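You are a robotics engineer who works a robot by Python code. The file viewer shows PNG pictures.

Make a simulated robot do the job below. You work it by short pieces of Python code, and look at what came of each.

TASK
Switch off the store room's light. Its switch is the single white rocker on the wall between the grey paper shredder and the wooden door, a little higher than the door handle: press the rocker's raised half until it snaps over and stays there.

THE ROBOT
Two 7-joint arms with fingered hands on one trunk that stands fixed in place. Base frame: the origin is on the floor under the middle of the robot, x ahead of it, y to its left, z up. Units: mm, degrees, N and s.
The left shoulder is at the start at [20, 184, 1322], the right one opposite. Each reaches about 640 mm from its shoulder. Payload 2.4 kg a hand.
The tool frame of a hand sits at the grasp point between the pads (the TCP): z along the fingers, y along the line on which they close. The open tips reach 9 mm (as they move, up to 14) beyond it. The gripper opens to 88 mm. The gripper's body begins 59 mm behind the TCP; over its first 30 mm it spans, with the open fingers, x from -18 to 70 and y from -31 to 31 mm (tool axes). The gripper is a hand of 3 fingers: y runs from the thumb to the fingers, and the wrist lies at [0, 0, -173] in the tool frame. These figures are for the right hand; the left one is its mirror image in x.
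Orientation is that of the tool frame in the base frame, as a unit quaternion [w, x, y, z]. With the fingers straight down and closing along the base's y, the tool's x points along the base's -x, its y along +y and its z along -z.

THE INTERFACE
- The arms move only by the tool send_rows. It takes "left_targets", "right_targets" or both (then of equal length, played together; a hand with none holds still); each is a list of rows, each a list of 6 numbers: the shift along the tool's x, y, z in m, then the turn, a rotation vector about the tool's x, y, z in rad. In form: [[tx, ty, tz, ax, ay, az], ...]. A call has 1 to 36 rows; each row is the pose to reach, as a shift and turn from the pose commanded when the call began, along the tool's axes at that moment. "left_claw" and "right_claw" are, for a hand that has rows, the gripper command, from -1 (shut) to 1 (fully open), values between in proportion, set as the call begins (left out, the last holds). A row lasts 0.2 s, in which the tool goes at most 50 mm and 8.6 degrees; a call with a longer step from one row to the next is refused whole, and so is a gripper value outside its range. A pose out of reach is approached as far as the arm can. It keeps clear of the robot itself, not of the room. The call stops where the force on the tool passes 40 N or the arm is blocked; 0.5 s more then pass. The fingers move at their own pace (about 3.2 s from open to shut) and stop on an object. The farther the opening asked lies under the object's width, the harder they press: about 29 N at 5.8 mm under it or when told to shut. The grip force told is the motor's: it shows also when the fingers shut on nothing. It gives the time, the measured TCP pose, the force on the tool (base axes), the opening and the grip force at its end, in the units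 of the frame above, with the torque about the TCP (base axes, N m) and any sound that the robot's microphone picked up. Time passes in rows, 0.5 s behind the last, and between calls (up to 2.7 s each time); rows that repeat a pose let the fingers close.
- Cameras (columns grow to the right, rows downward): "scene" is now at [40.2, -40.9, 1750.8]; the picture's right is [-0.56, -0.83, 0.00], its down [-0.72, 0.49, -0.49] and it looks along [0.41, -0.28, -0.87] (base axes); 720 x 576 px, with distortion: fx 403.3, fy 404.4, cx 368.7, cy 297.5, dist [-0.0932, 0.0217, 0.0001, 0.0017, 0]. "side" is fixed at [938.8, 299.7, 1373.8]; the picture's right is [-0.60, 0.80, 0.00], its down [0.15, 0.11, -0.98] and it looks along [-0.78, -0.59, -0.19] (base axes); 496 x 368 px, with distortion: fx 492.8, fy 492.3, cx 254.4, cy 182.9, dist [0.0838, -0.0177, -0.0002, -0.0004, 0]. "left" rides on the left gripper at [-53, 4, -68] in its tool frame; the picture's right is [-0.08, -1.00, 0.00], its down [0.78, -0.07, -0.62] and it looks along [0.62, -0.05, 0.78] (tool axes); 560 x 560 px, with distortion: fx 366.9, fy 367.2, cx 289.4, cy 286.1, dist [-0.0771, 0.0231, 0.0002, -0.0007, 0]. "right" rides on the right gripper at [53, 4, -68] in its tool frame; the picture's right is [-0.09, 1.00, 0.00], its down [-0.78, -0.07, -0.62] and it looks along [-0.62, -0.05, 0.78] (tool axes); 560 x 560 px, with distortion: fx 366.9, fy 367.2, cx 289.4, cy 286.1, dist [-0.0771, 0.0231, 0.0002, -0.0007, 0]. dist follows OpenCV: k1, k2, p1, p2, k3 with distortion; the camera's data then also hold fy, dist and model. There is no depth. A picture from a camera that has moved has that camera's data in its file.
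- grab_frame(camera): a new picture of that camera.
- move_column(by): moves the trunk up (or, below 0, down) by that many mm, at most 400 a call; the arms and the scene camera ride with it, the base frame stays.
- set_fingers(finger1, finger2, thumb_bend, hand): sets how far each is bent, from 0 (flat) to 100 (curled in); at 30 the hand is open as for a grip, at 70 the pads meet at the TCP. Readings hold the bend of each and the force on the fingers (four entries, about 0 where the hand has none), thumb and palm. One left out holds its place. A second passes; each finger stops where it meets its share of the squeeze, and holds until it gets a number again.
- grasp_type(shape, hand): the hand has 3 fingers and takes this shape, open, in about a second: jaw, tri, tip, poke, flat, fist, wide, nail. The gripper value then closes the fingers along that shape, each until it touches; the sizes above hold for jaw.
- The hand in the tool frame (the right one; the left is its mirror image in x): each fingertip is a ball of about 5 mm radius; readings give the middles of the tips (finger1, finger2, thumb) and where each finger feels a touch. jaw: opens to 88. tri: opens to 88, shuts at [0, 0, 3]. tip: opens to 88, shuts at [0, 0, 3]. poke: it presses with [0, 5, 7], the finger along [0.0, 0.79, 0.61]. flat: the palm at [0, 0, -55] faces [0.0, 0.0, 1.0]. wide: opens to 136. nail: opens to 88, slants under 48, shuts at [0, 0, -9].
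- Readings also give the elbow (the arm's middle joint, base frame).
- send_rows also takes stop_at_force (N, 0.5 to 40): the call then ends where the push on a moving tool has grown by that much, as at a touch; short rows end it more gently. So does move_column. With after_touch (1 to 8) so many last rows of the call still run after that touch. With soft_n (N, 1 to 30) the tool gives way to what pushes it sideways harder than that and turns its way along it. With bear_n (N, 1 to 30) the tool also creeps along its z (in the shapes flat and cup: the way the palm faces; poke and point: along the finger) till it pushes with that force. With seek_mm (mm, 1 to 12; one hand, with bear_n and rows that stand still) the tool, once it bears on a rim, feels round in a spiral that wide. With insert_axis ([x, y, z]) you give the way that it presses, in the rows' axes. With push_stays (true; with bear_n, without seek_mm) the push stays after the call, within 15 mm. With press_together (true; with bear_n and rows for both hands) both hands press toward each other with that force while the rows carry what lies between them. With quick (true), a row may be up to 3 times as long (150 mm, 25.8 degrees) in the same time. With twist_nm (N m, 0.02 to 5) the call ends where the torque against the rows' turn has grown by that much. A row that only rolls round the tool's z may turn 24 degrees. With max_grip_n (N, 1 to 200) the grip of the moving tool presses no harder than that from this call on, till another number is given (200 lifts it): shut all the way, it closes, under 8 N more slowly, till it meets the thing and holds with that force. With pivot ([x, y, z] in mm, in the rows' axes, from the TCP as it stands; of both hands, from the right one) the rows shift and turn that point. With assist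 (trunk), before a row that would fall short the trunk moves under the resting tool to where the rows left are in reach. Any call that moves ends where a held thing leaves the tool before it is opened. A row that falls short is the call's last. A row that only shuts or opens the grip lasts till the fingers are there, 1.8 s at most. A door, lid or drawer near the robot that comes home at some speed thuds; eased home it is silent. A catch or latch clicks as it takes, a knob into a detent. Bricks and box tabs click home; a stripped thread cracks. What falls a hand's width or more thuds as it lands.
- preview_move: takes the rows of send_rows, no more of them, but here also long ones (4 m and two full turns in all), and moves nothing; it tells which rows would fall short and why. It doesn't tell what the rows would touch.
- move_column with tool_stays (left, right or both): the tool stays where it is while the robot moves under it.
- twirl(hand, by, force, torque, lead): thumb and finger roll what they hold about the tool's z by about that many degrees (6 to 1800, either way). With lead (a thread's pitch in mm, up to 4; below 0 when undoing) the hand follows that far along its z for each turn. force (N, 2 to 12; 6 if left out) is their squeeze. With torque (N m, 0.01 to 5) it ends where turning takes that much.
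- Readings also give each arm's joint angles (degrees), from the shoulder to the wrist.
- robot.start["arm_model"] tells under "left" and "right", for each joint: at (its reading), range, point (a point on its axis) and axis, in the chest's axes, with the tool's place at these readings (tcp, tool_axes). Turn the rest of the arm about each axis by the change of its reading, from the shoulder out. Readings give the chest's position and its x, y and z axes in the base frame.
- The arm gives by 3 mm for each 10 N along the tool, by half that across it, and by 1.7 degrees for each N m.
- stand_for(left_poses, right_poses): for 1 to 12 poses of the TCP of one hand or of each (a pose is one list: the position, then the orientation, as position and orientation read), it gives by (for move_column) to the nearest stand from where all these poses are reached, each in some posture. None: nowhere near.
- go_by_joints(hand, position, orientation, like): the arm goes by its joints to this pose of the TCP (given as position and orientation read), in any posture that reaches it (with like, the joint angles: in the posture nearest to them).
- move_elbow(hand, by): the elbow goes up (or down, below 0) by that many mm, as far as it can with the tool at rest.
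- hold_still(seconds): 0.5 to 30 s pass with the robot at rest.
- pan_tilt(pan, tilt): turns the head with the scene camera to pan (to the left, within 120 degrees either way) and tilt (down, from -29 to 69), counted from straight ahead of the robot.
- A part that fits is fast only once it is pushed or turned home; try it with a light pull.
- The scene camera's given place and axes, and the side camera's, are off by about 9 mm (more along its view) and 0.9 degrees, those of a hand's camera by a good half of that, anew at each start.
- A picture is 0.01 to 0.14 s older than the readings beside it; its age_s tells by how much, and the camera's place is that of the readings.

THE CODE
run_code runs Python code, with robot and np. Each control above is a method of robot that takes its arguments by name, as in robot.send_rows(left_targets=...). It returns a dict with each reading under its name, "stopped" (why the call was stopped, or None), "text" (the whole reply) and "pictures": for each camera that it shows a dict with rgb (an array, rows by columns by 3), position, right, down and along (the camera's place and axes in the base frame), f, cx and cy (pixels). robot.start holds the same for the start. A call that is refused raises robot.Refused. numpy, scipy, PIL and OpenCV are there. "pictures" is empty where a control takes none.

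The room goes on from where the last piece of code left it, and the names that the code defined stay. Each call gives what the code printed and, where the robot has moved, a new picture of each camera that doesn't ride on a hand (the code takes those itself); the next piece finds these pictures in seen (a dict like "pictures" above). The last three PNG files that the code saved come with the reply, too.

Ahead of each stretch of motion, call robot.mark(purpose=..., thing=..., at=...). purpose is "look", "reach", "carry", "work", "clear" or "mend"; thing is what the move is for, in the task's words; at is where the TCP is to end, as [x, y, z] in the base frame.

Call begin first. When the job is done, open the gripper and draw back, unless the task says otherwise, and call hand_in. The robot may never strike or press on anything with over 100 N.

Request:
begin()

```text
The code runs in /workdir/runs/start0.
clock: 0.0
left_position: [320.0, 58.2, 1349.9]
left_orientation: [0.0, 0.0, 1.0, 0.0]
left_contact_force: [0.2, -0.1, -0.2]
left_torque: [0.01, 0.01, 0.02]
left_opening: 87.7
left_grip_force: 0.1
left_shape: jaw
left_bend: [30.0, 30.0, 30.0]
left_finger forces: [0.0, 0.0, 0.0, 0.0, 0.1, 0.0]
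left_fingertips: [[-8.8, 48.8, 2.8], [8.1, 49.9, 2.8], [0.1, -50.3, 3.5]]
left_joint angles: [138.2, 17.3, 68.3, 81.4, 135.4, 93.8, -33.4]
left_elbow: [182.9, 232.7, 1489.7]
right_position: [287.3, -213.7, 1276.9]
right_orientation: [0.0, 0.0, 1.0, 0.0]
right_contact_force: [0.2, -0.2, -0.7]
right_torque: [0.0, 0.02, 0.0]
right_opening: 88.2
right_grip_force: 0.1
right_shape: jaw
right_bend: [30.0, 30.0, 30.0]
right_finger forces: [0.0, 0.0, 0.1, 0.0, 0.0, 0.0]
right_fingertips: [[7.4, 48.7, 4.6], [-8.0, 48.5, 4.1], [0.6, -49.9, 3.1]]
right_joint angles: [169.5, 8.5, -0.9, 112.7, -9.8, -56.9, -87.0]
right_elbow: [91.0, -217.7, 1553.4]
trunk travel left (down, up): [-535.0, 295.0]
chest position: [-0.0, 1.0, 1321.7]
chest axes: [[1.0, -0.0002, -0.0002], [0.0002, 1.0, 0.0], [0.0002, 0.0, 1.0]]
head pan, tilt: [-34.3, 60.5]
at 0 s; pictures: scene, side
```

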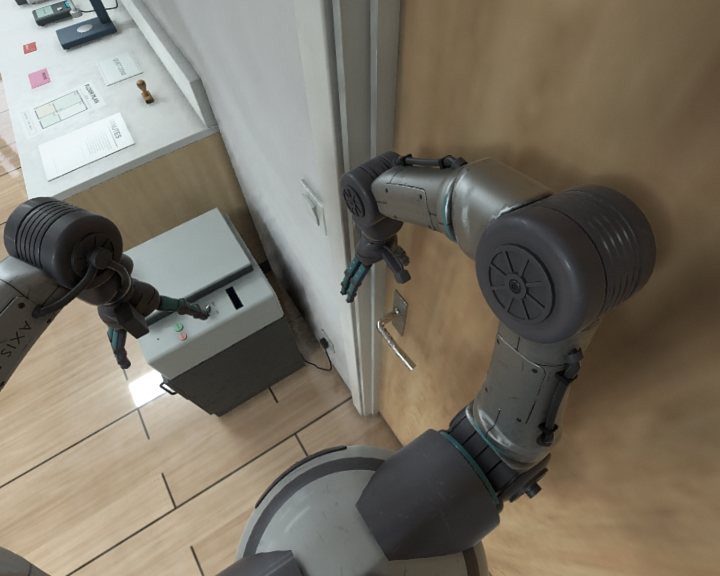

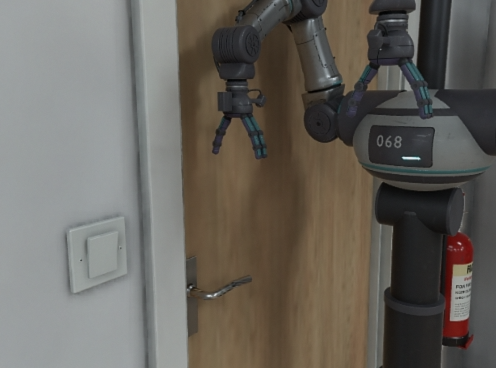

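```python
import cv2
from PIL import Image
s=robot.start
print(s.keys())
P=s['pictures']
for k,p in P.items(): print(k,{a:b for a,b in p.items() if a!='rgb'})
def crop(p,x0,y0,x1,y1,z,name):
    im=Image.fromarray(p['rgb'][y0:y1,x0:x1]).resize(((x1-x0)*z,(y1-y0)*z),Image.BICUBIC); im.save(name)
crop(P['scene'],280,160,360,250,10,'a.png')
crop(P['side'],50,200,150,310,9,'b.png')
r=robot.grab_frame(camera='right'); l=robot.grab_frame(camera='left')
Image.fromarray(np.hstack([l['pictures']['left']['rgb'],r['pictures']['right']['rgb']])).save('c.png')
print(s['arm_model'])
```

```text
dict_keys(['stopped', 'text', 'clock', 'left_position', 'left_orientation', 'left_contact_force', 'left_torque', 'left_opening', 'left_grip_force', 'left_shape', 'left_bend', 'left_finger forces', 'left_fingertips', 'left_joint angles', 'left_elbow', 'right_position', 'right_orientation', 'right_contact_force', 'right_torque', 'right_opening', 'right_grip_force', 'right_shape', 'right_bend', 'right_finger forces', 'right_fingertips', 'right_joint angles', 'right_elbow', 'trunk travel left (down, up)', 'chest position', 'chest axes', 'head pan, tilt', 'pictures', 'arm_model'])
scene {'position': array([  40.2,  -40.9, 1750.8]), 'right': array([-5.639e-01, -8.259e-01,  1.000e-04]), 'down': array([-0.7189,  0.4908, -0.4923]), 'along': array([ 0.4065, -0.2776, -0.8704]), 'f': 403.3, 'cx': 368.7, 'cy': 297.5, 'fy': 404.4, 'dist': array([-0.0932,  0.0217,  0.0001,  0.0017,  0.    ]), 'model': 'radial', 'age_s': 0.045}
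right {'position': array([ 236.3, -210.7, 1345.8]), 'right': array([8.650e-02, 9.962e-01, 9.000e-04]), 'down': array([ 0.7804, -0.0683,  0.6215]), 'along': array([ 0.6192, -0.0531, -0.7835]), 'f': 366.9, 'cx': 289.4, 'cy': 286.1, 'fy': 367.2, 'dist': array([-0.0771,  0.0231,  0.0002, -0.0007,  0.    ]), 'model': 'radial', 'age_s': 0.049}
left {'position': array([ 373.9,   64.2, 1419.6]), 'right': array([ 8.540e-02, -9.963e-01,  9.000e-04]), 'down': array([-0.7805, -0.0664,  0.6216]), 'along': array([-0.6193, -0.0539, -0.7833]), 'f': 366.9, 'cx': 289.4, 'cy': 286.1, 'fy': 367.2, 'dist': array([-0.0771,  0.0231,  0.0002, -0.0007,  0.    ]), 'model': 'radial', 'age_s': 0.032}
side {'position': array([ 938.8,  299.7, 1373.8]), 'right': array([-0.6047,  0.7965,  0.    ]), 'down': array([ 0.149 ,  0.1131, -0.9824]), 'along': array([-0.7824, -0.594 , -0.187 ]), 'f': 492.8, 'cx': 254.4, 'cy': 182.9, 'fy': 492.3, 'dist': array([ 0.0838, -0.0177, -0.0002, -0.0004,  0.    ]), 'model': 'radial', 'age_s': 0.081}
{'left': {'at': [138.25, 17.28, 68.31, 81.43, 135.38, 93.8, -33.39], 'range': [[-66.0, 170.0], [-23.0, 147.0], [-147.0, 147.0], [2.0, 144.0], [-164.0, 164.0], [-115.0, 115.0], [-172.0, 172.0]], 'point': [[19.7, 123.2, 0.2], [19.7, 184.4, 0.2], [65.3, 205.7, 51.4], [183.8, 232.2, 169.6], [237.3, 184.5, 192.9], [319.7, 59.4, 202.9], [319.8, 59.4, 147.9]], 'axis': [[0.0, -1.0, 0.0], [-0.7462, 0.0, 0.6658], [-0.6357, -0.2971, -0.7125], [0.6202, 0.3529, -0.7006], [-0.5492, 0.833, -0.0666], [0.8349, 0.5504, 0.0004], [-0.0005, 0.0001, 1.0]], 'slides': [False, False, False, False, False, False, False], 'tcp': [319.8, 59.4, 29.8], 'tool_axes': [[-1.0, 0.0, -0.0005], [0.0, 1.0, -0.0001], [0.0005, -0.0001, -1.0]]}, 'right': {'at': [169.46, 8.53, -0.88, 112.73, -9.84, -56.87, -87.0], 'range':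 [[-66.0, 170.0], [-23.0, 147.0], [-147.0, 147.0], [2.0, 144.0], [-164.0, 164.0], [-115.0, 115.0], [-172.0, 172.0]], 'point': [[19.7, -123.1, 0.2], [19.7, -184.3, 0.2], [32.7, -194.9, 70.0], [88.7, -220.2, 228.0], [162.1, -220.8, 211.0], [287.7, -214.3, 129.0], [287.7, -214.3, 74.0]], 'axis': [[0.0, -1.0, 0.0], [0.9832, 0.0, -0.1827], [0.1807, -0.1484, 0.9723], [0.0422, 0.9888, 0.143], [0.8365, 0.0434, -0.5463], [0.0518, -0.9987, 0.0001], [0.0003, 0.0, -1.0]], 'slides': [False, False, False, False, False, False, False], 'tcp': [287.7, -214.3, -44.1], 'tool_axes': [[-1.0, 0.0005, -0.0003], [0.0005, 1.0, 0.0], [0.0003, 0.0, -1.0]]}}
at 0 s; pictures: a.png, b.png, c.png
```

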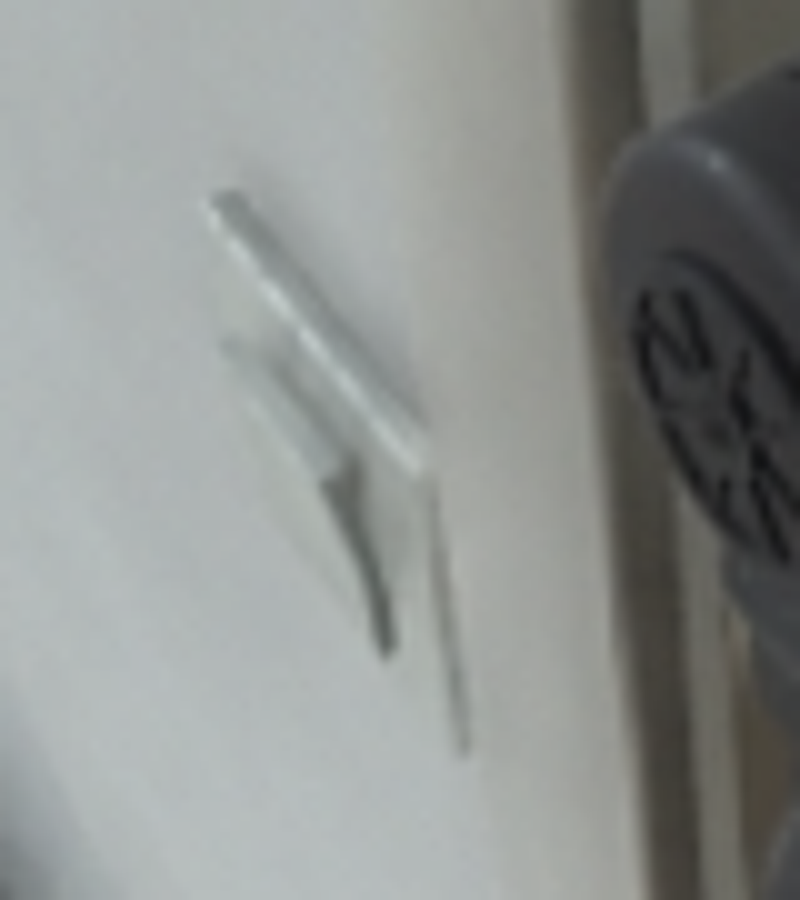

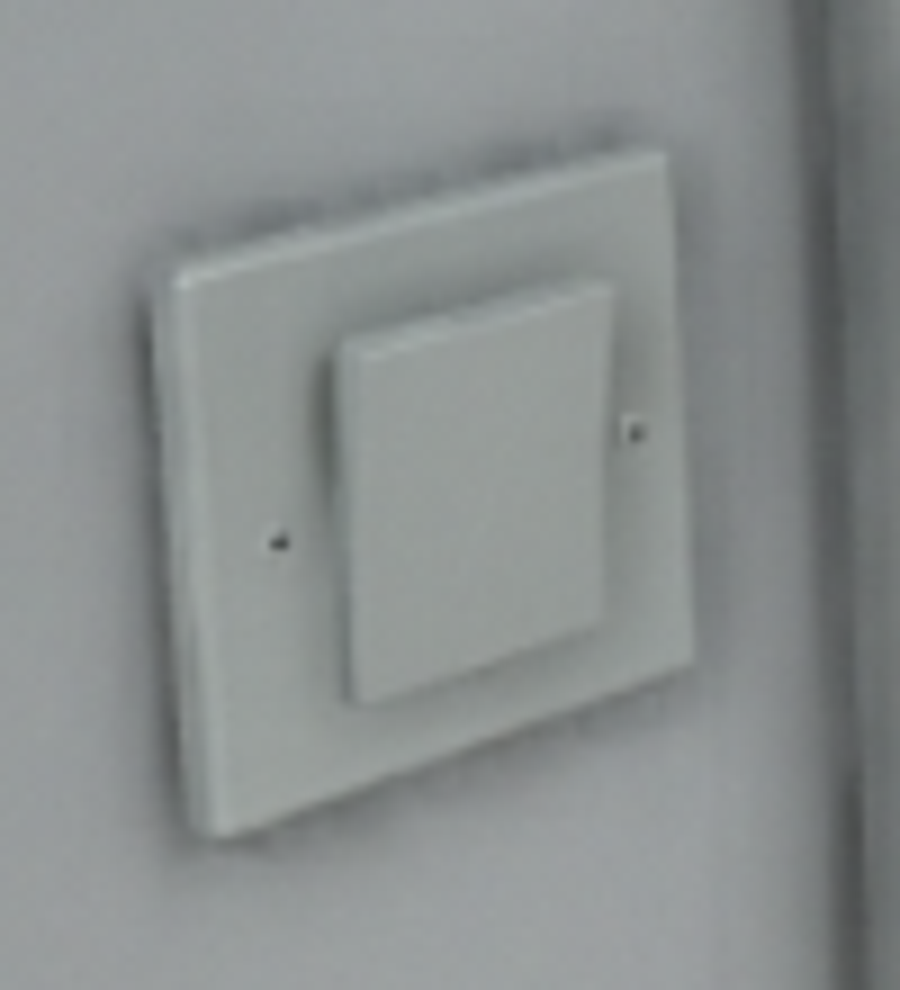

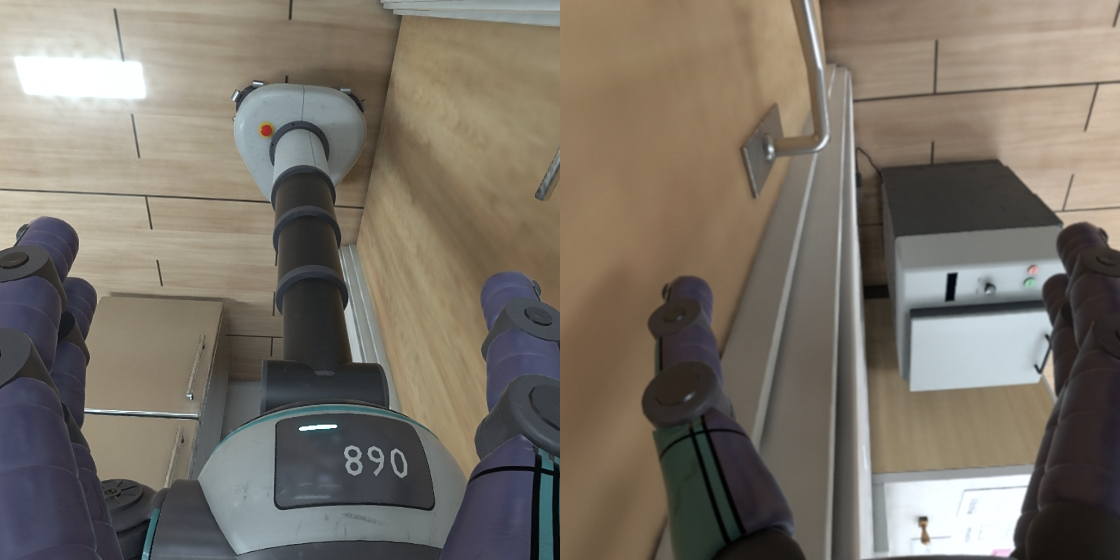

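```python
np.set_printoptions(precision=2,suppress=True)
def ray(p,u,v):
    K=np.array([[p['f'],0,p['cx']],[0,p['fy'],p['cy']],[0,0,1]])
    x,y=cv2.undistortPoints(np.array([[[u,v]]],float),K,np.array(p['dist']))[0,0]
    d=x*p['right']+y*p['down']+p['along']; return np.array(p['position']),d/np.linalg.norm(d)
def proj(p,X):
    K=np.array([[p['f'],0,p['cx']],[0,p['fy'],p['cy']],[0,0,1]])
    R=np.array([p['right'],p['down'],p['along']]); Xc=(np.atleast_2d(X)-p['position'])@R.T
    return cv2.projectPoints(Xc.astype(float),np.zeros(3),np.zeros(3),K,np.array(p['dist']))[0][:,0]
def tri(rs):
    A=sum(np.eye(3)-np.outer(d,d) for o,d in rs); b=sum((np.eye(3)-np.outer(d,d))@o for o,d in rs)
    X=np.linalg.solve(A,b); return X,[np.linalg.norm(np.cross(X-o,d)) for o,d in rs]
sd=lambda u,v:ray(P['side'],50+(u+.5)/9-.5,200+(v+.5)/9-.5)
sc=lambda u,v:ray(P['scene'],280+(u+.5)/10-.5,160+(v+.5)/10-.5)
for n,a,b in [('pTL',(185,285),(213,208)),('pTR',(665,158),(420,475)),('pBR',(693,660),(460,755)),('rTL',(358,358),(222,347)),('rTR',(612,290),(322,485)),('rBR',(603,620),(380,657))]:
    print(n,*tri([sd(*a),sc(*b)]))
def onz(r,z=0): o,d=r; return o+d*(z-o[2])/d[2]
for uv in [(381,415),(402,444),(360,414),(352,398),(272,272)]: print(uv,onz(ray(P['scene'],*uv)))
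for uv in [(401,17),(358,250)]: print(uv,onz(ray(P['left'],*uv)))
crop(P['scene'],320,200,440,380,6,'a.png')
crop(P['side'],180,70,280,340,4,'b.png')
```

```text
pTL [ 590.79 -258.3  1192.51] [np.float64(2.005542155873483), np.float64(2.005542155873584)]
pTR [ 508.59 -256.47 1193.61] [np.float64(2.6991446457918253), np.float64(2.699144645791758)]
pBR [ 508.25 -256.18 1111.1 ] [np.float64(2.2095873717316), np.float64(2.209587371731655)]
rTL [ 571.08 -247.21 1178.57] [np.float64(2.4198477306750843), np.float64(2.419847730675065)]
rTR [ 528.59 -245.15 1179.17] [np.float64(2.243259939896897), np.float64(2.2432599398968978)]
rBR [ 528.53 -251.18 1125.03] [np.float64(2.3087338068225187), np.float64(2.308733806822626)]
(381, 415) [ 348.66 -315.54    0.  ]
(402, 444) [ 199.8  -318.15    0.  ]
(360, 414) [ 403.25 -243.11    0.  ]
(352, 398) [ 481.34 -253.08    0.  ]
(272, 272) [1267.58 -269.      0.  ]
(401, 17) [ 380.2 -296.8    0. ]
(358, 250) [-510.74 -329.76    0.  ]
at 0 s; pictures: a.png, b.png
```

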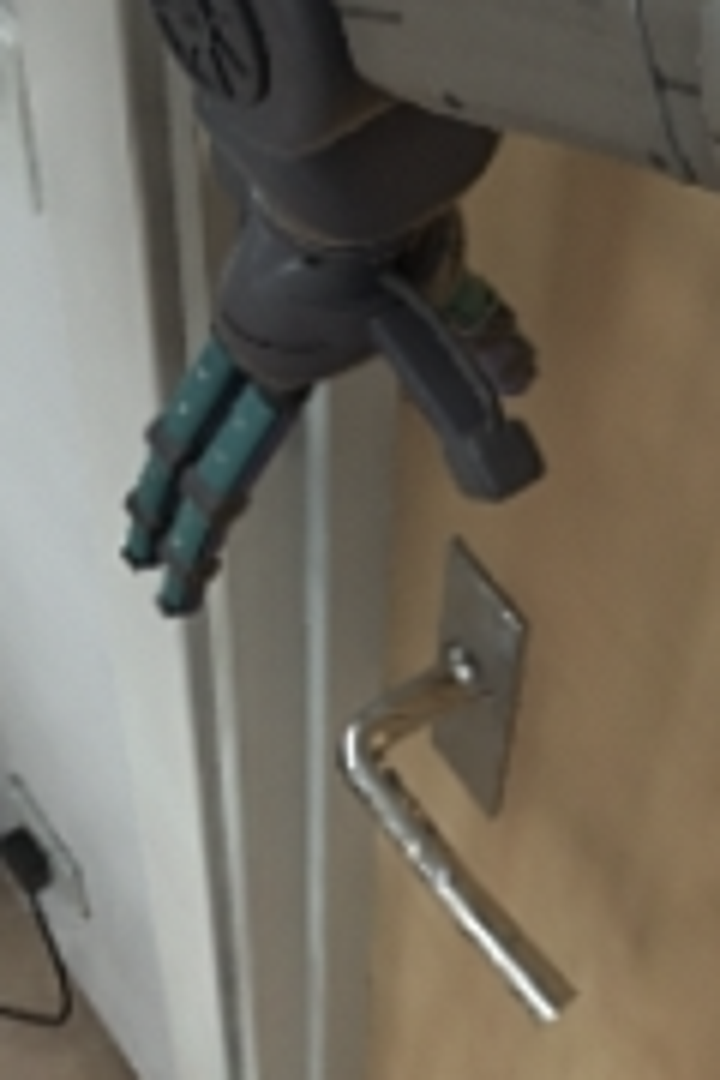

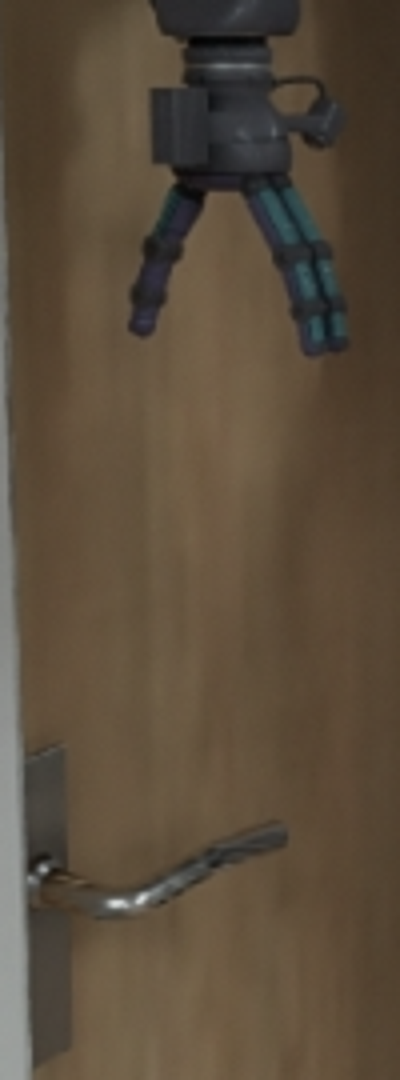

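```python
from scipy.spatial.transform import Rotation as Ro, Slerp
def Rq(q): return Ro.from_quat([q[1],q[2],q[3],q[0]]).as_matrix()
def qR(R): x,y,z,w=Ro.from_matrix(R).as_quat(); return [w,x,y,z]
p0=np.array(s['right_position']);R0=Rq(s['right_orientation'])
tips=p0+np.array([[8,49,3],[-8,49,3],[0,-50,3]])@R0.T
print(tips)
print((proj(P['scene'],tips)-[320,200]+.5)*6,(proj(P['side'],tips)-[180,70]+.5)*4)
def Rtool(a,p,roll=0):
    a,p=np.radians([a,p]); z=np.array([np.cos(p)*np.cos(a),-np.cos(p)*np.sin(a),-np.sin(p)])
    x=np.array([0,0,1.])-z*z[2]; x/=np.linalg.norm(x); y=np.cross(z,x)
    return np.c_[x,y,z]@Ro.from_euler('z',roll,degrees=True).as_matrix()
def row(pa,Ra,pb,Rb): return list(Ra.T@(pb-pa)/1000)+list(Ro.from_matrix(Ra.T@Rb).as_rotvec())
T=np.array([550,-247,1168.])
for a,p in [(45,15),(55,15),(60,30),(70,40),(50,35)]:
  for roll in [0,90,135,180,-135,-90]:
    R=Rtool(a,p,roll); tcp=T-R@[0,5,7]
    o=robot.stand_for(right_poses=[list(tcp)+qR(R)])
    print(a,p,roll,round(np.degrees(Ro.from_matrix(R0.T@R).magnitude())),o['text'][:150])
```

```text
[[ 279.3 -164.7 1273.9]
 [ 295.3 -164.7 1273.9]
 [ 287.3 -263.7 1273.9]]
[[150.85 597.44]
 [113.16 546.91]
 [482.07 368.82]] [[369.92 325.63]
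 [347.12 329.52]
 [174.36 310.53]]
45 15 0 145 by: -100.0
45 15 90 86 by: -100.0
45 15 135 75 by: -100.0
45 15 180 86 by: -100.0
45 15 -135 112 by: -100.0
45 15 -90 145 by: -100.0
55 15 0 137 by: None
55 15 90 82 by: -100.0
55 15 135 76 by: -100.0
55 15 180 91 by: -100.0
55 15 -135 119 by: -100.0
55 15 -90 152 by: -100.0
60 30 0 129 by: None
60 30 90 66 by: None
60 30 135 62 by: None
60 30 180 83 by: None
60 30 -135 116 by: None
60 30 -90 154 by: None
70 40 0 117 by: None
70 40 90 54 by: None
70 40 135 56 by: None
70 40 180 84 by: None
70 40 -135 122 by: None
70 40 -90 162 by: None
50 35 0 136 by: None
50 35 90 67 by: None
50 35 135 55 by: 0.0
50 35 180 73 by: 0.0
50 35 -135 106 by: 0.0
50 35 -90 145 by: -100.0
at 0 s; pictures: scene, side
```

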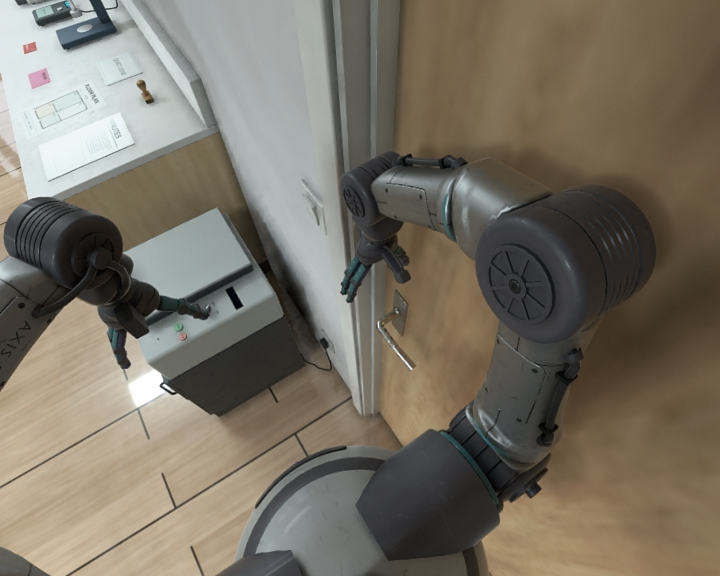

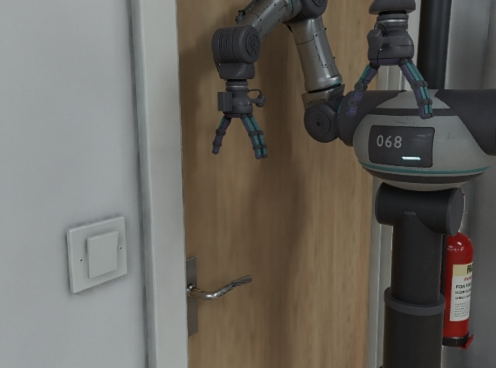

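```python
robot.mark(purpose='reach',thing="the rocker's raised half",at=[525,-195,1190])
o=robot.grasp_type(shape='poke',hand='right')
print(o['text'])
F={c:robot.grab_frame(camera=c)['pictures'][c] for c in ['scene','side','right']}
crop(F['scene'],320,200,440,320,7,'a.png')
crop(F['side'],195,60,285,170,8,'b.png')
Image.fromarray(F['right']['rgb']).save('c.png')
```

```text
clock: 1.6
left_position: [319.9, 58.2, 1349.9]
left_orientation: [0.0, 0.0, 1.0, 0.0]
left_contact_force: [-0.3, -0.1, 0.0]
left_torque: [-0.03, 0.0, 0.0]
left_opening: 87.7
left_grip_force: 0.0
left_shape: jaw
left_bend: [30.0, 30.0, 30.0]
left_finger forces: [0.0, 0.0, 0.1, 0.0, 0.0, 0.1]
left_fingertips: [[-8.8, 48.8, 2.8], [8.1, 49.9, 2.8], [0.1, -50.3, 3.5]]
left_joint angles: [138.2, 17.3, 68.3, 81.4, 135.4, 93.8, -33.4]
left_elbow: [182.9, 232.7, 1489.7]
right_position: [287.3, -213.6, 1276.9]
right_orientation: [0.0, 0.0, 1.0, 0.0]
right_contact_force: [-0.5, -1.5, -0.4]
right_torque: [-0.02, 0.0, -0.01]
right_opening: 0.0
right_grip_force: 0.0
right_shape: poke
right_bend: [80.0, 80.0, 97.0]
right_finger forces: [0.0, 0.0, 0.0, 0.0, 0.0, 0.0]
right_fingertips: [[7.9, 6.1, -20.0], [-8.5, 5.7, -19.3], [-0.1, 4.2, 1.7]]
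right_joint angles: [169.5, 8.5, -0.9, 112.7, -9.8, -56.9, -87.0]
right_elbow: [91.0, -217.7, 1553.4]
trunk travel left (down, up): [-535.0, 295.0]
chest position: [-0.0, 1.0, 1321.7]
chest axes: [[1.0, 0.0, -0.0002], [0.0, 1.0, 0.0], [0.0002, 0.0, 1.0]]
head pan, tilt: [-34.3, 60.5]
at 2 s; pictures: scene, side, a.png, b.png, c.png
```

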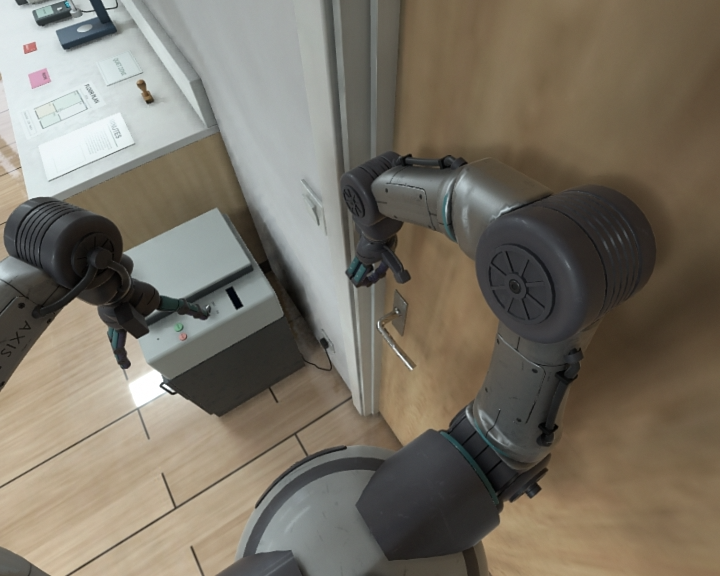

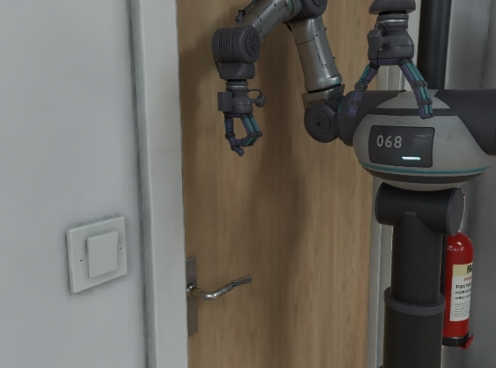

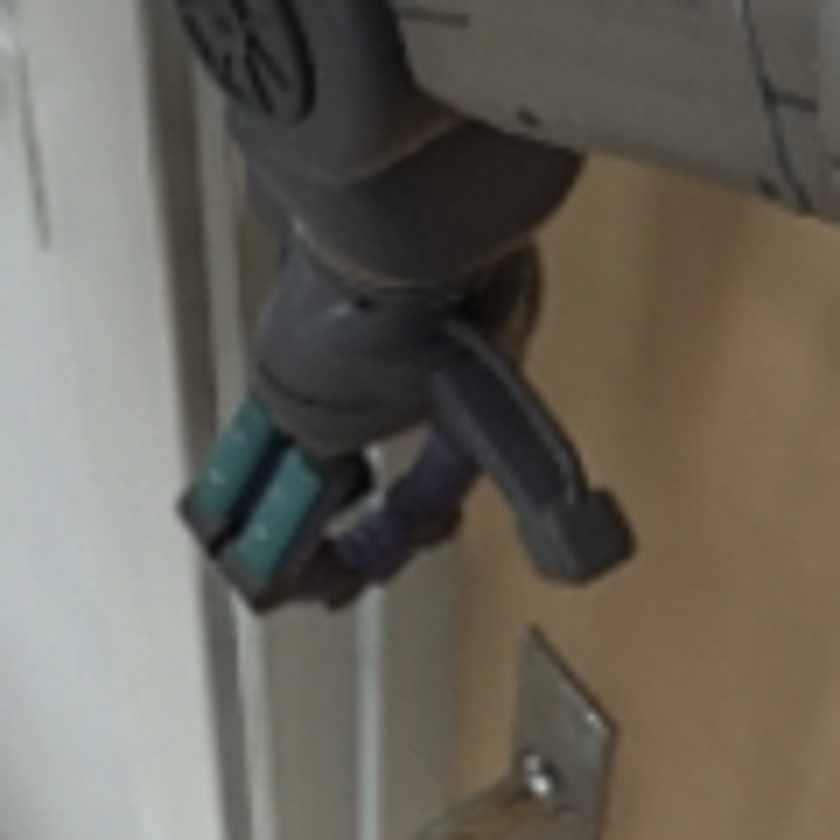

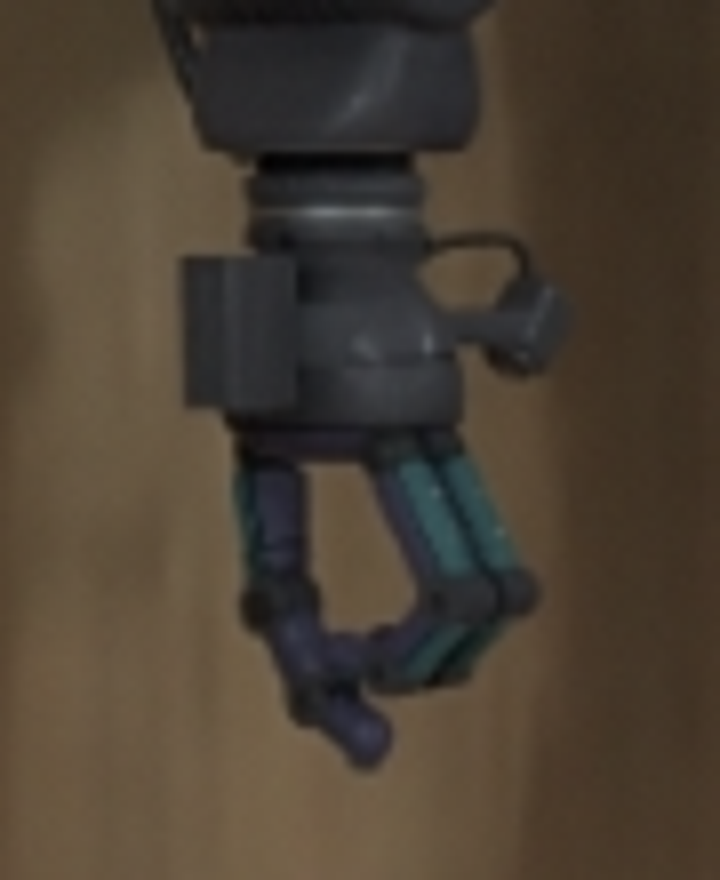

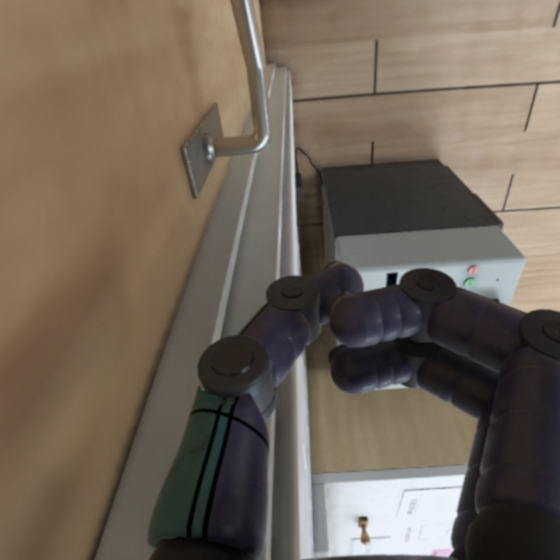

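```python
Ct=dict(F['right']); 
p0=np.array(o['right_position']);R0=Rq(o['right_orientation'])
Ct['position']=R0.T@(F['right']['position']-p0)
for k in ['right','down','along']: Ct[k]=R0.T@F['right'][k]
print(Ct['position'])
def onpl(r,ax,val): o_,d=r; return o_+d*(val-o_[ax])/d[ax]
for n,uv,x in [('thumb tip',(341,284),0),('thumb dj',(290,291),6),('thumb mj',(230,354),7),('f1 tip',(355,320),8),('f2 tip',(352,368),-8),('f dj',(430,284),14),('f mj',(553,331),15)]:
    print(n,onpl(ray(Ct,*uv),0,x))
print('pred',proj(Ct,np.array(o['right_fingertips'])))
print('side thumb',(proj(F['side'],p0+R0@[0,4.2,1.7])-[195,60]+.5)*8)
osd=np.array([8.2,-3.6]); osc=np.array([-4,-1.])
sd=lambda u,v:ray(P['side'],50+(u+.5)/9-.5+osd[0],200+(v+.5)/9-.5+osd[1])
sc=lambda u,v:ray(P['scene'],280+(u+.5)/10-.5+osc[0],160+(v+.5)/10-.5+osc[1])
for n,a,b in [('pTL',(185,285),(213,208)),('pTR',(665,158),(420,475)),('pBR',(693,660),(460,755)),('rTL',(358,358),(222,347)),('rTR',(612,290),(322,485)),('rBR',(603,620),(380,657))]:
    print(n,*tri([sd(*a),sc(*b)]))
for uv in [(291,70),(296,150),(301,300),(307,450),(274,66)]:
    r_=ray(F['right'],*uv); print(uv,[onpl(r_,0,x) for x in (400,470)])
def Rwall(el,pitch,roll=0):
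    el,pitch=np.radians([el,pitch])
    z=np.array([np.cos(el)*np.cos(pitch),-np.sin(el),-np.cos(el)*np.sin(pitch)])
    x=np.array([0,1.,0])-z*z[1]; x/=np.linalg.norm(x)
    return np.c_[x,np.cross(z,x),z]@Ro.from_euler('z',roll,degrees=True).as_matrix()
for el,pi in [(45,20),(45,35),(50,20),(50,35)]:
    R=Rwall(el,pi); tcp=T+[0,-3,0]-R@[0,4.2,1.7]
    print(el,pi,np.degrees(Ro.from_matrix(R0.T@R).as_rotvec()),np.linalg.norm(tcp-173*R[:,2]-[20,-184,1322]))
    print(robot.preview_move(right_targets=[row(p0,R0,tcp+[-20,50,5],R),row(p0,R0,tcp+[0,20,0],R),row(p0,R0,tcp,R)])['text'])
```

```text
[ 50.9   3.  -68.9]
thumb tip [ 0.   10.13 -5.01]
thumb dj [  6.    -0.72 -13.63]
thumb mj [  7.   -10.32 -29.79]
f1 tip [  8.    10.25 -24.86]
f2 tip [ -8.    10.49 -22.03]
f dj [ 14.    22.01 -24.11]
f mj [ 15.    34.31 -36.62]
pred [[327.59 302.83]
 [326.98 360.44]
 [312.74 268.52]]
side thumb [[424.41 713.05]]
pTL [ 587.41 -248.48 1199.83] [np.float64(0.5111039478000656), np.float64(0.5111039478001617)]
pTR [ 505.11 -246.23 1201.55] [np.float64(0.25705853256777056), np.float64(0.25705853256742106)]
pBR [ 505.48 -245.24 1119.99] [np.float64(1.0214684648173398), np.float64(1.0214684648172603)]
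rTL [ 567.82 -237.36 1186.13] [np.float64(0.25511218666484414), np.float64(0.25511218666458596)]
rTR [ 525.29 -235.1  1187.03] [np.float64(0.6579422911760908), np.float64(0.6579422911760422)]
rBR [ 525.66 -240.56 1133.55] [np.float64(0.7674461774849417), np.float64(0.7674461774848987)]
(291, 70) [array([ 400.  , -218.32,   67.99]), array([ 470.  , -221.62, -478.75])]
(296, 150) [array([ 400.  , -215.15,  839.53]), array([ 470.  , -217.1 ,  622.91])]
(301, 300) [array([ 400.  , -216.62, 1154.96]), array([ 470.  , -219.2 , 1073.31])]
(307, 450) [array([ 400.  , -216.48, 1261.76]), array([ 470. , -219. , 1225.8])]
(274, 66) [array([ 400.  , -275.5 ,  -66.48]), array([ 470.  , -303.26, -670.76])]
45 20 [-22.39 -87.26 101.01] 432.24622548529874
every row is in reach
right fingertips at the last pose, as now bent (base frame): [[542.0, -230.0, 1174.0], [532.0, -241.0, 1178.0], [551.0, -251.0, 1168.0]]
45 35 [ -8.71 -76.58  99.59] 438.88926793930244
every row is in reach
right fingertips at the last pose, as now bent (base frame): [[544.0, -230.0, 1176.0], [535.0, -241.0, 1182.0], [551.0, -251.0, 1168.0]]
50 20 [-18.19 -90.73 103.17] 444.80760316848233
every row is in reach
right fingertips at the last pose, as now bent (base frame): [[544.0, -229.0, 1173.0], [532.0, -239.0, 1177.0], [551.0, -251.0, 1168.0]]
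50 35 [ -4.41 -80.18 100.97] 450.5623695585168
every row is in reach
right fingertips at the last pose, as now bent (base frame): [[545.0, -229.0, 1175.0], [535.0, -239.0, 1182.0], [551.0, -251.0, 1168.0]]
at 2 s; pictures: scene, side
```

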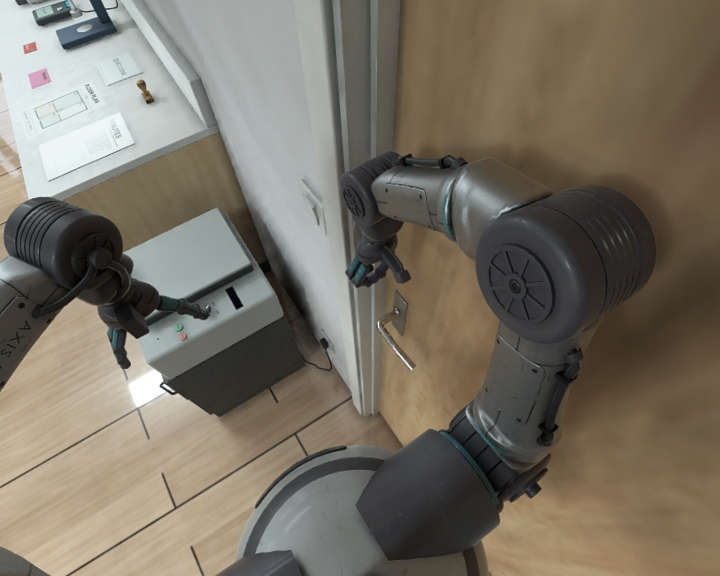

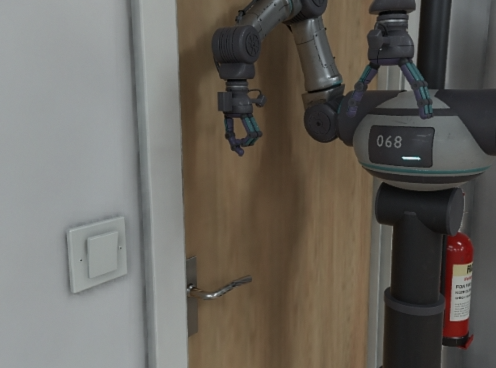

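```python
from scipy.optimize import least_squares
pts=np.array([[0,4.2,1.7],[8,6,-19.7],[-8,6,-19.7],[0,-50,3],[8,49,3.5],[-8,49,3.5]])
uvs=np.array([[341,284],[355,320],[352,368],[131,296],[523,248],[503,296]],float)
def camadj(x):
    c=dict(Ct); Rr=Ro.from_rotvec(np.radians(x[3:])).as_matrix(); c['position']=Ct['position']+x[:3]
    for k in ['right','down','along']: c[k]=Rr@Ct[k]
    return c
f=lambda x:np.r_[((proj(camadj(x),pts)-uvs)/2.5).ravel(),x[:3]/4,x[3:]/0.4]
sol=least_squares(f,np.zeros(6)); print(sol.x,f(sol.x)); Cc=camadj(sol.x); print(Cc['position'])
def handcam(p,R):
    c=dict(Cc); c['position']=p+R@Cc['position']
    for k in ['right','down','along']: c[k]=R@Cc[k]
    return c
for uv in [(296,150),(301,300),(307,450)]:
    r_=ray(handcam(p0,R0),*uv); print(uv,[onpl(r_,0,x) for x in (400,470)])
for uv in [(146,245),(152,245),(184,245)]:
    print(uv,onpl(ray(P['side'],uv[0]+osd[0],uv[1]+osd[1]),1,-228))
M=s['arm_model']['right']
def fk(q):
    R=np.eye(3);t=np.zeros(3);pp=[]
    for i in range(7):
        pt=np.array(M['point'][i]);ax=np.array(M['axis'][i]);pp.append(R@pt+t+[0,1,1321.7])
        Ri=Ro.from_rotvec(ax/np.linalg.norm(ax)*np.radians(q[i]-M['at'][i])).as_matrix()
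        t=t+R@(pt-Ri@pt);R=R@Ri
    return R@M['tcp']+t+[0,1,1321.7],R@np.array(M['tool_axes']).T,pp
def ik(q,p,R):
    q=np.array(q,float)
    for it in range(20):
        def e(q): a,B,_=fk(q); return np.r_[(a-p)/300,Ro.from_matrix(B@R.T).as_rotvec()]
        e0=e(q);J=np.array([(e(q+d*.01)-e0)/.01 for d in np.eye(7)]).T
        q-=np.linalg.pinv(J)@e0*.7
    return q
R1=Rwall(50,25); p1=np.array([522,-182,1183.])
def bez(cs,t):
    cs=[np.array(c,float) for c in cs]
    while len(cs)>1: cs=[a*(1-t)+b*t for a,b in zip(cs,cs[1:])]
    return cs[0]
N=24; sl=Slerp([0,1],Ro.from_matrix([R0,R1]))
w=np.minimum(1,np.minimum(np.arange(1,N+1),np.arange(N,0,-1))/4); ts=np.clip(np.cumsum(w)/w.sum(),0,1)
path=[(bez([p0,[335,-140,1250],[450,-145,1200],p1],t),sl(t).as_matrix()) for t in ts]
q=o['right_joint angles']
for p,R in path:
    q=ik(q,p,R);pp=fk(q)[2];print(p.round(),q.round(),pp[3].round(),pp[5].round())
rows=[row(p0,R0,p,R) for p,R in path]
pv=robot.preview_move(right_targets=rows);print(pv)
```

```text
[ 6.84 -5.53 -2.01  0.49  0.14 -0.22] [-1.53  0.41  0.75  0.24  0.94  2.04  0.25 -0.69 -0.92 -1.81 -0.06 -0.68
  1.71 -1.38 -0.5   1.23  0.36 -0.56]
[ 57.74  -2.53 -70.91]
(296, 150) [array([ 400.  , -224.8 ,  815.99]), array([ 470.  , -228.37,  597.57])]
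(301, 300) [array([ 400.  , -223.47, 1148.08]), array([ 470.  , -226.48, 1066.05])]
(307, 450) [array([ 400.  , -222.35, 1259.79]), array([ 470.  , -224.91, 1223.64])]
(146, 245) [ 481.81 -228.   1158.11]
(152, 245) [ 470.58 -228.   1155.25]
(184, 245) [ 405.09 -228.   1138.61]
[ 289. -211. 1276.] [170.   8.  -1. 114.  -9. -55. -86.] [  88. -217. 1550.] [ 286. -211. 1449.]
[ 293. -206. 1274.] [170.   7.  -1. 115.  -8. -52. -84.] [  87. -213. 1551.] [ 283. -207. 1447.]
[ 299. -199. 1271.] [170.   6.  -0. 116.  -6. -48. -80.] [  86. -207. 1552.] [ 280. -201. 1443.]
[ 307. -191. 1266.] [170.   3.   0. 119.  -4. -41. -76.] [  86. -197. 1553.] [ 276. -192. 1437.]
[ 316. -183. 1262.] [170.   1.   0. 120.  -1. -35. -72.] [  88. -186. 1553.] [ 272. -183. 1429.]
[ 326. -177. 1257.] [169.  -2.   1. 122.   1. -28. -67.] [  91. -174. 1552.] [ 270. -174. 1421.]
[ 337. -171. 1252.] [168.  -5.   1. 123.   4. -22. -63.] [  95. -161. 1549.] [ 270. -165. 1411.]
[ 348. -166. 1247.] [166.  -8.   2. 124.   7. -16. -59.] [ 101. -147. 1546.] [ 270. -156. 1401.]
[ 359. -163. 1242.] [164. -12.   2. 124.  11. -10. -54.] [ 108. -133. 1540.] [ 271. -147. 1390.]
[ 371. -160. 1237.] [162. -16.   2. 123.  14.  -5. -50.] [ 115. -117. 1533.] [ 274. -138. 1379.]
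[ 383. -158. 1231.] [159. -20.   1. 122.  18.  -1. -46.] [ 123. -100. 1523.] [ 279. -129. 1366.]
[ 396. -156. 1226.] [156. -25.   0. 121.  23.   3. -41.] [ 131.  -83. 1510.] [ 284. -120. 1354.]
[ 408. -156. 1221.] [153. -30.  -2. 118.  28.   6. -37.] [ 138.  -65. 1495.] [ 291. -111. 1341.]
[ 421. -156. 1216.] [149. -35.  -5. 115.  33.   7. -33.] [ 144.  -47. 1477.] [ 300. -102. 1328.]
[ 433. -157. 1211.] [144. -41. -10. 111.  40.   6. -28.] [ 149.  -29. 1454.] [ 310.  -94. 1315.]
[ 446. -158. 1207.] [136. -48. -19. 107.  47.   4. -24.] [ 152.  -11. 1425.] [ 321.  -86. 1302.]
[ 459. -160. 1202.] [125. -56. -34. 101.  55.  -2. -18.] [ 153.    6. 1387.] [ 333.  -78. 1289.]
[ 471. -163. 1198.] [105. -61. -59.  95.  56. -10.  -5.] [ 154.   16. 1344.] [ 347.  -71. 1277.]
[ 483. -166. 1194.] [ 88. -61. -80.  88.  49. -17.  13.] [ 159.   13. 1312.] [ 362.  -65. 1265.]
[ 495. -170. 1190.] [ 77. -57. -93.  81.  42. -23.  30.] [ 168.    4. 1290.] [ 378.  -59. 1254.]
[ 506. -175. 1187.] [  71.  -52. -102.   72.   37.  -30.   44.] [ 179.   -9. 1273.] [ 395.  -55. 1244.]
[ 514. -178. 1185.] [  69.  -48. -107.   64.   35.  -37.   53.] [ 189.  -22. 1264.] [ 408.  -52. 1237.]
[ 519. -181. 1184.] [  68.  -45. -109.   58.   33.  -41.   59.] [ 197.  -32. 1260.] [ 417.  -50. 1232.]
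[ 522. -182. 1183.] [  68.  -43. -110.   55.   33.  -44.   62.] [ 201.  -38. 1258.] [ 421.  -49. 1230.]
{'stopped': None, 'text': 'every row is in reach\nright fingertips at the last pose, as now bent (base frame): [[519.0, -162.0, 1192.0], [508.0, -173.0, 1197.0], [526.0, -184.0, 1187.0]]', 'every row is in reach': '', 'right fingertips at the last pose, as now bent (base frame)': [[519.0, -162.0, 1192.0], [508.0, -173.0, 1197.0], [526.0, -184.0, 1187.0]], 'pictures': {}}
at 2 s; pictures: scene, side
```

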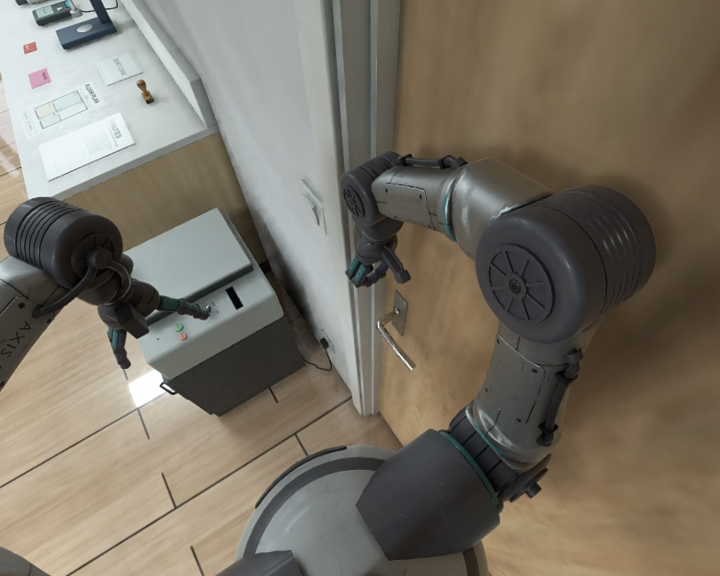

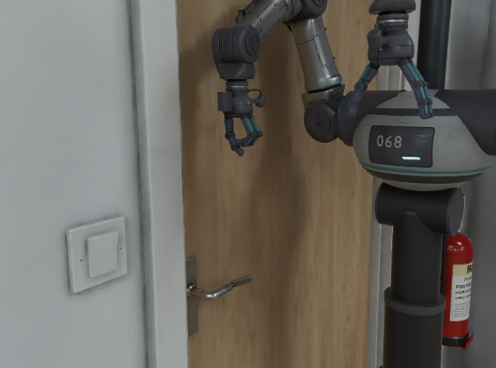

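```python
p1=np.array([530,-190,1180.])
N=22
w=np.minimum(1,np.minimum(np.arange(1,N+1),np.arange(N,0,-1))/3); ts=np.clip(np.cumsum(w)/w.sum(),0,1)
path=[(bez([p0,[345,-150,1250],[455,-155,1198],p1],t),sl(t).as_matrix()) for t in ts]
pv=robot.preview_move(right_targets=[row(p0,R0,p,R) for p,R in path]); print(pv['text'])
def show(o): print({k:o[k] for k in o if k.startswith('right') or k in('stopped','clock','chest position') or 'sound' in k})
assert 'every row is in reach' in pv['text']
robot.mark(purpose='reach',thing="the rocker's raised half",at=p1.tolist())
k=12
oa=robot.send_rows(right_targets=[row(p0,R0,p,R) for p,R in path[:k]]); show(oa)
pc,Rc=path[k-1]
Ha=robot.grab_frame(camera='right')['pictures']['right']; Image.fromarray(Ha['rgb']).save('a.png')
if oa['stopped'] is None and oa['right_elbow'][1]>-205 and np.linalg.norm(oa['right_position']-pc)<5:
    ob=robot.send_rows(right_targets=[row(pc,Rc,p,R) for p,R in path[k:]]); show(ob)
    pc,Rc=path[-1]
    Hb=robot.grab_frame(camera='right')['pictures']['right']; crop(Hb,0,0,560,560,2,'b.png')
```

```text
every row is in reach
right fingertips at the last pose, as now bent (base frame): [[527.0, -170.0, 1189.0], [516.0, -181.0, 1194.0], [534.0, -192.0, 1184.0]]
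{'stopped': None, 'clock': 4.5, 'right_position': [417.2, -167.2, 1219.2], 'right_orientation': [0.39, 0.459, 0.796, 0.061], 'right_contact_force': [-0.5, 0.0, -0.3], 'right_torque': [-0.03, -0.02, 0.0], 'right_opening': 0.0, 'right_grip_force': 0.0, 'right_shape': 'poke', 'right_bend': [81.0, 81.0, 34.0], 'right_finger forces': [0.0, 0.1, 0.0, 0.0, 0.0, 0.0], 'right_fingertips': [[8.5, 6.5, -22.3], [-7.7, 6.6, -21.4], [0.2, 0.2, 3.0]], 'right_joint angles': [150.9, -22.7, 0.0, 116.7, 53.5, 9.9, -67.4], 'right_elbow': [150.4, -91.0, 1499.7], "right joints allow a turn about the tool's z of": [300.0, -110.0], 'chest position': [0.1, 0.9, 1321.6]}
{'stopped': None, 'clock': 7.0, 'right_position': [531.7, -191.2, 1181.3], 'right_orientation': [0.596, 0.7, 0.383, 0.092], 'right_contact_force': [0.2, -0.5, 0.6], 'right_torque': [-0.04, -0.02, 0.0], 'right_opening': 0.0, 'right_grip_force': 0.2, 'right_shape': 'poke', 'right_bend': [81.0, 81.0, 34.0], 'right_finger forces': [0.0, 0.0, 0.0, 0.1, 0.0, 0.0], 'right_fingertips': [[8.5, 6.5, -22.3], [-7.7, 6.6, -21.4], [0.2, 0.2, 3.0]], 'right_joint angles': [102.0, -13.1, 11.4, 50.5, 82.6, 68.2, -74.4], 'right_elbow': [252.8, -126.0, 1344.9], "right joints allow a turn about the tool's z of": [250.0, -90.0], 'chest position': [0.1, 1.0, 1321.6]}
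at 7 s; pictures: scene, side, a.png, b.png
```

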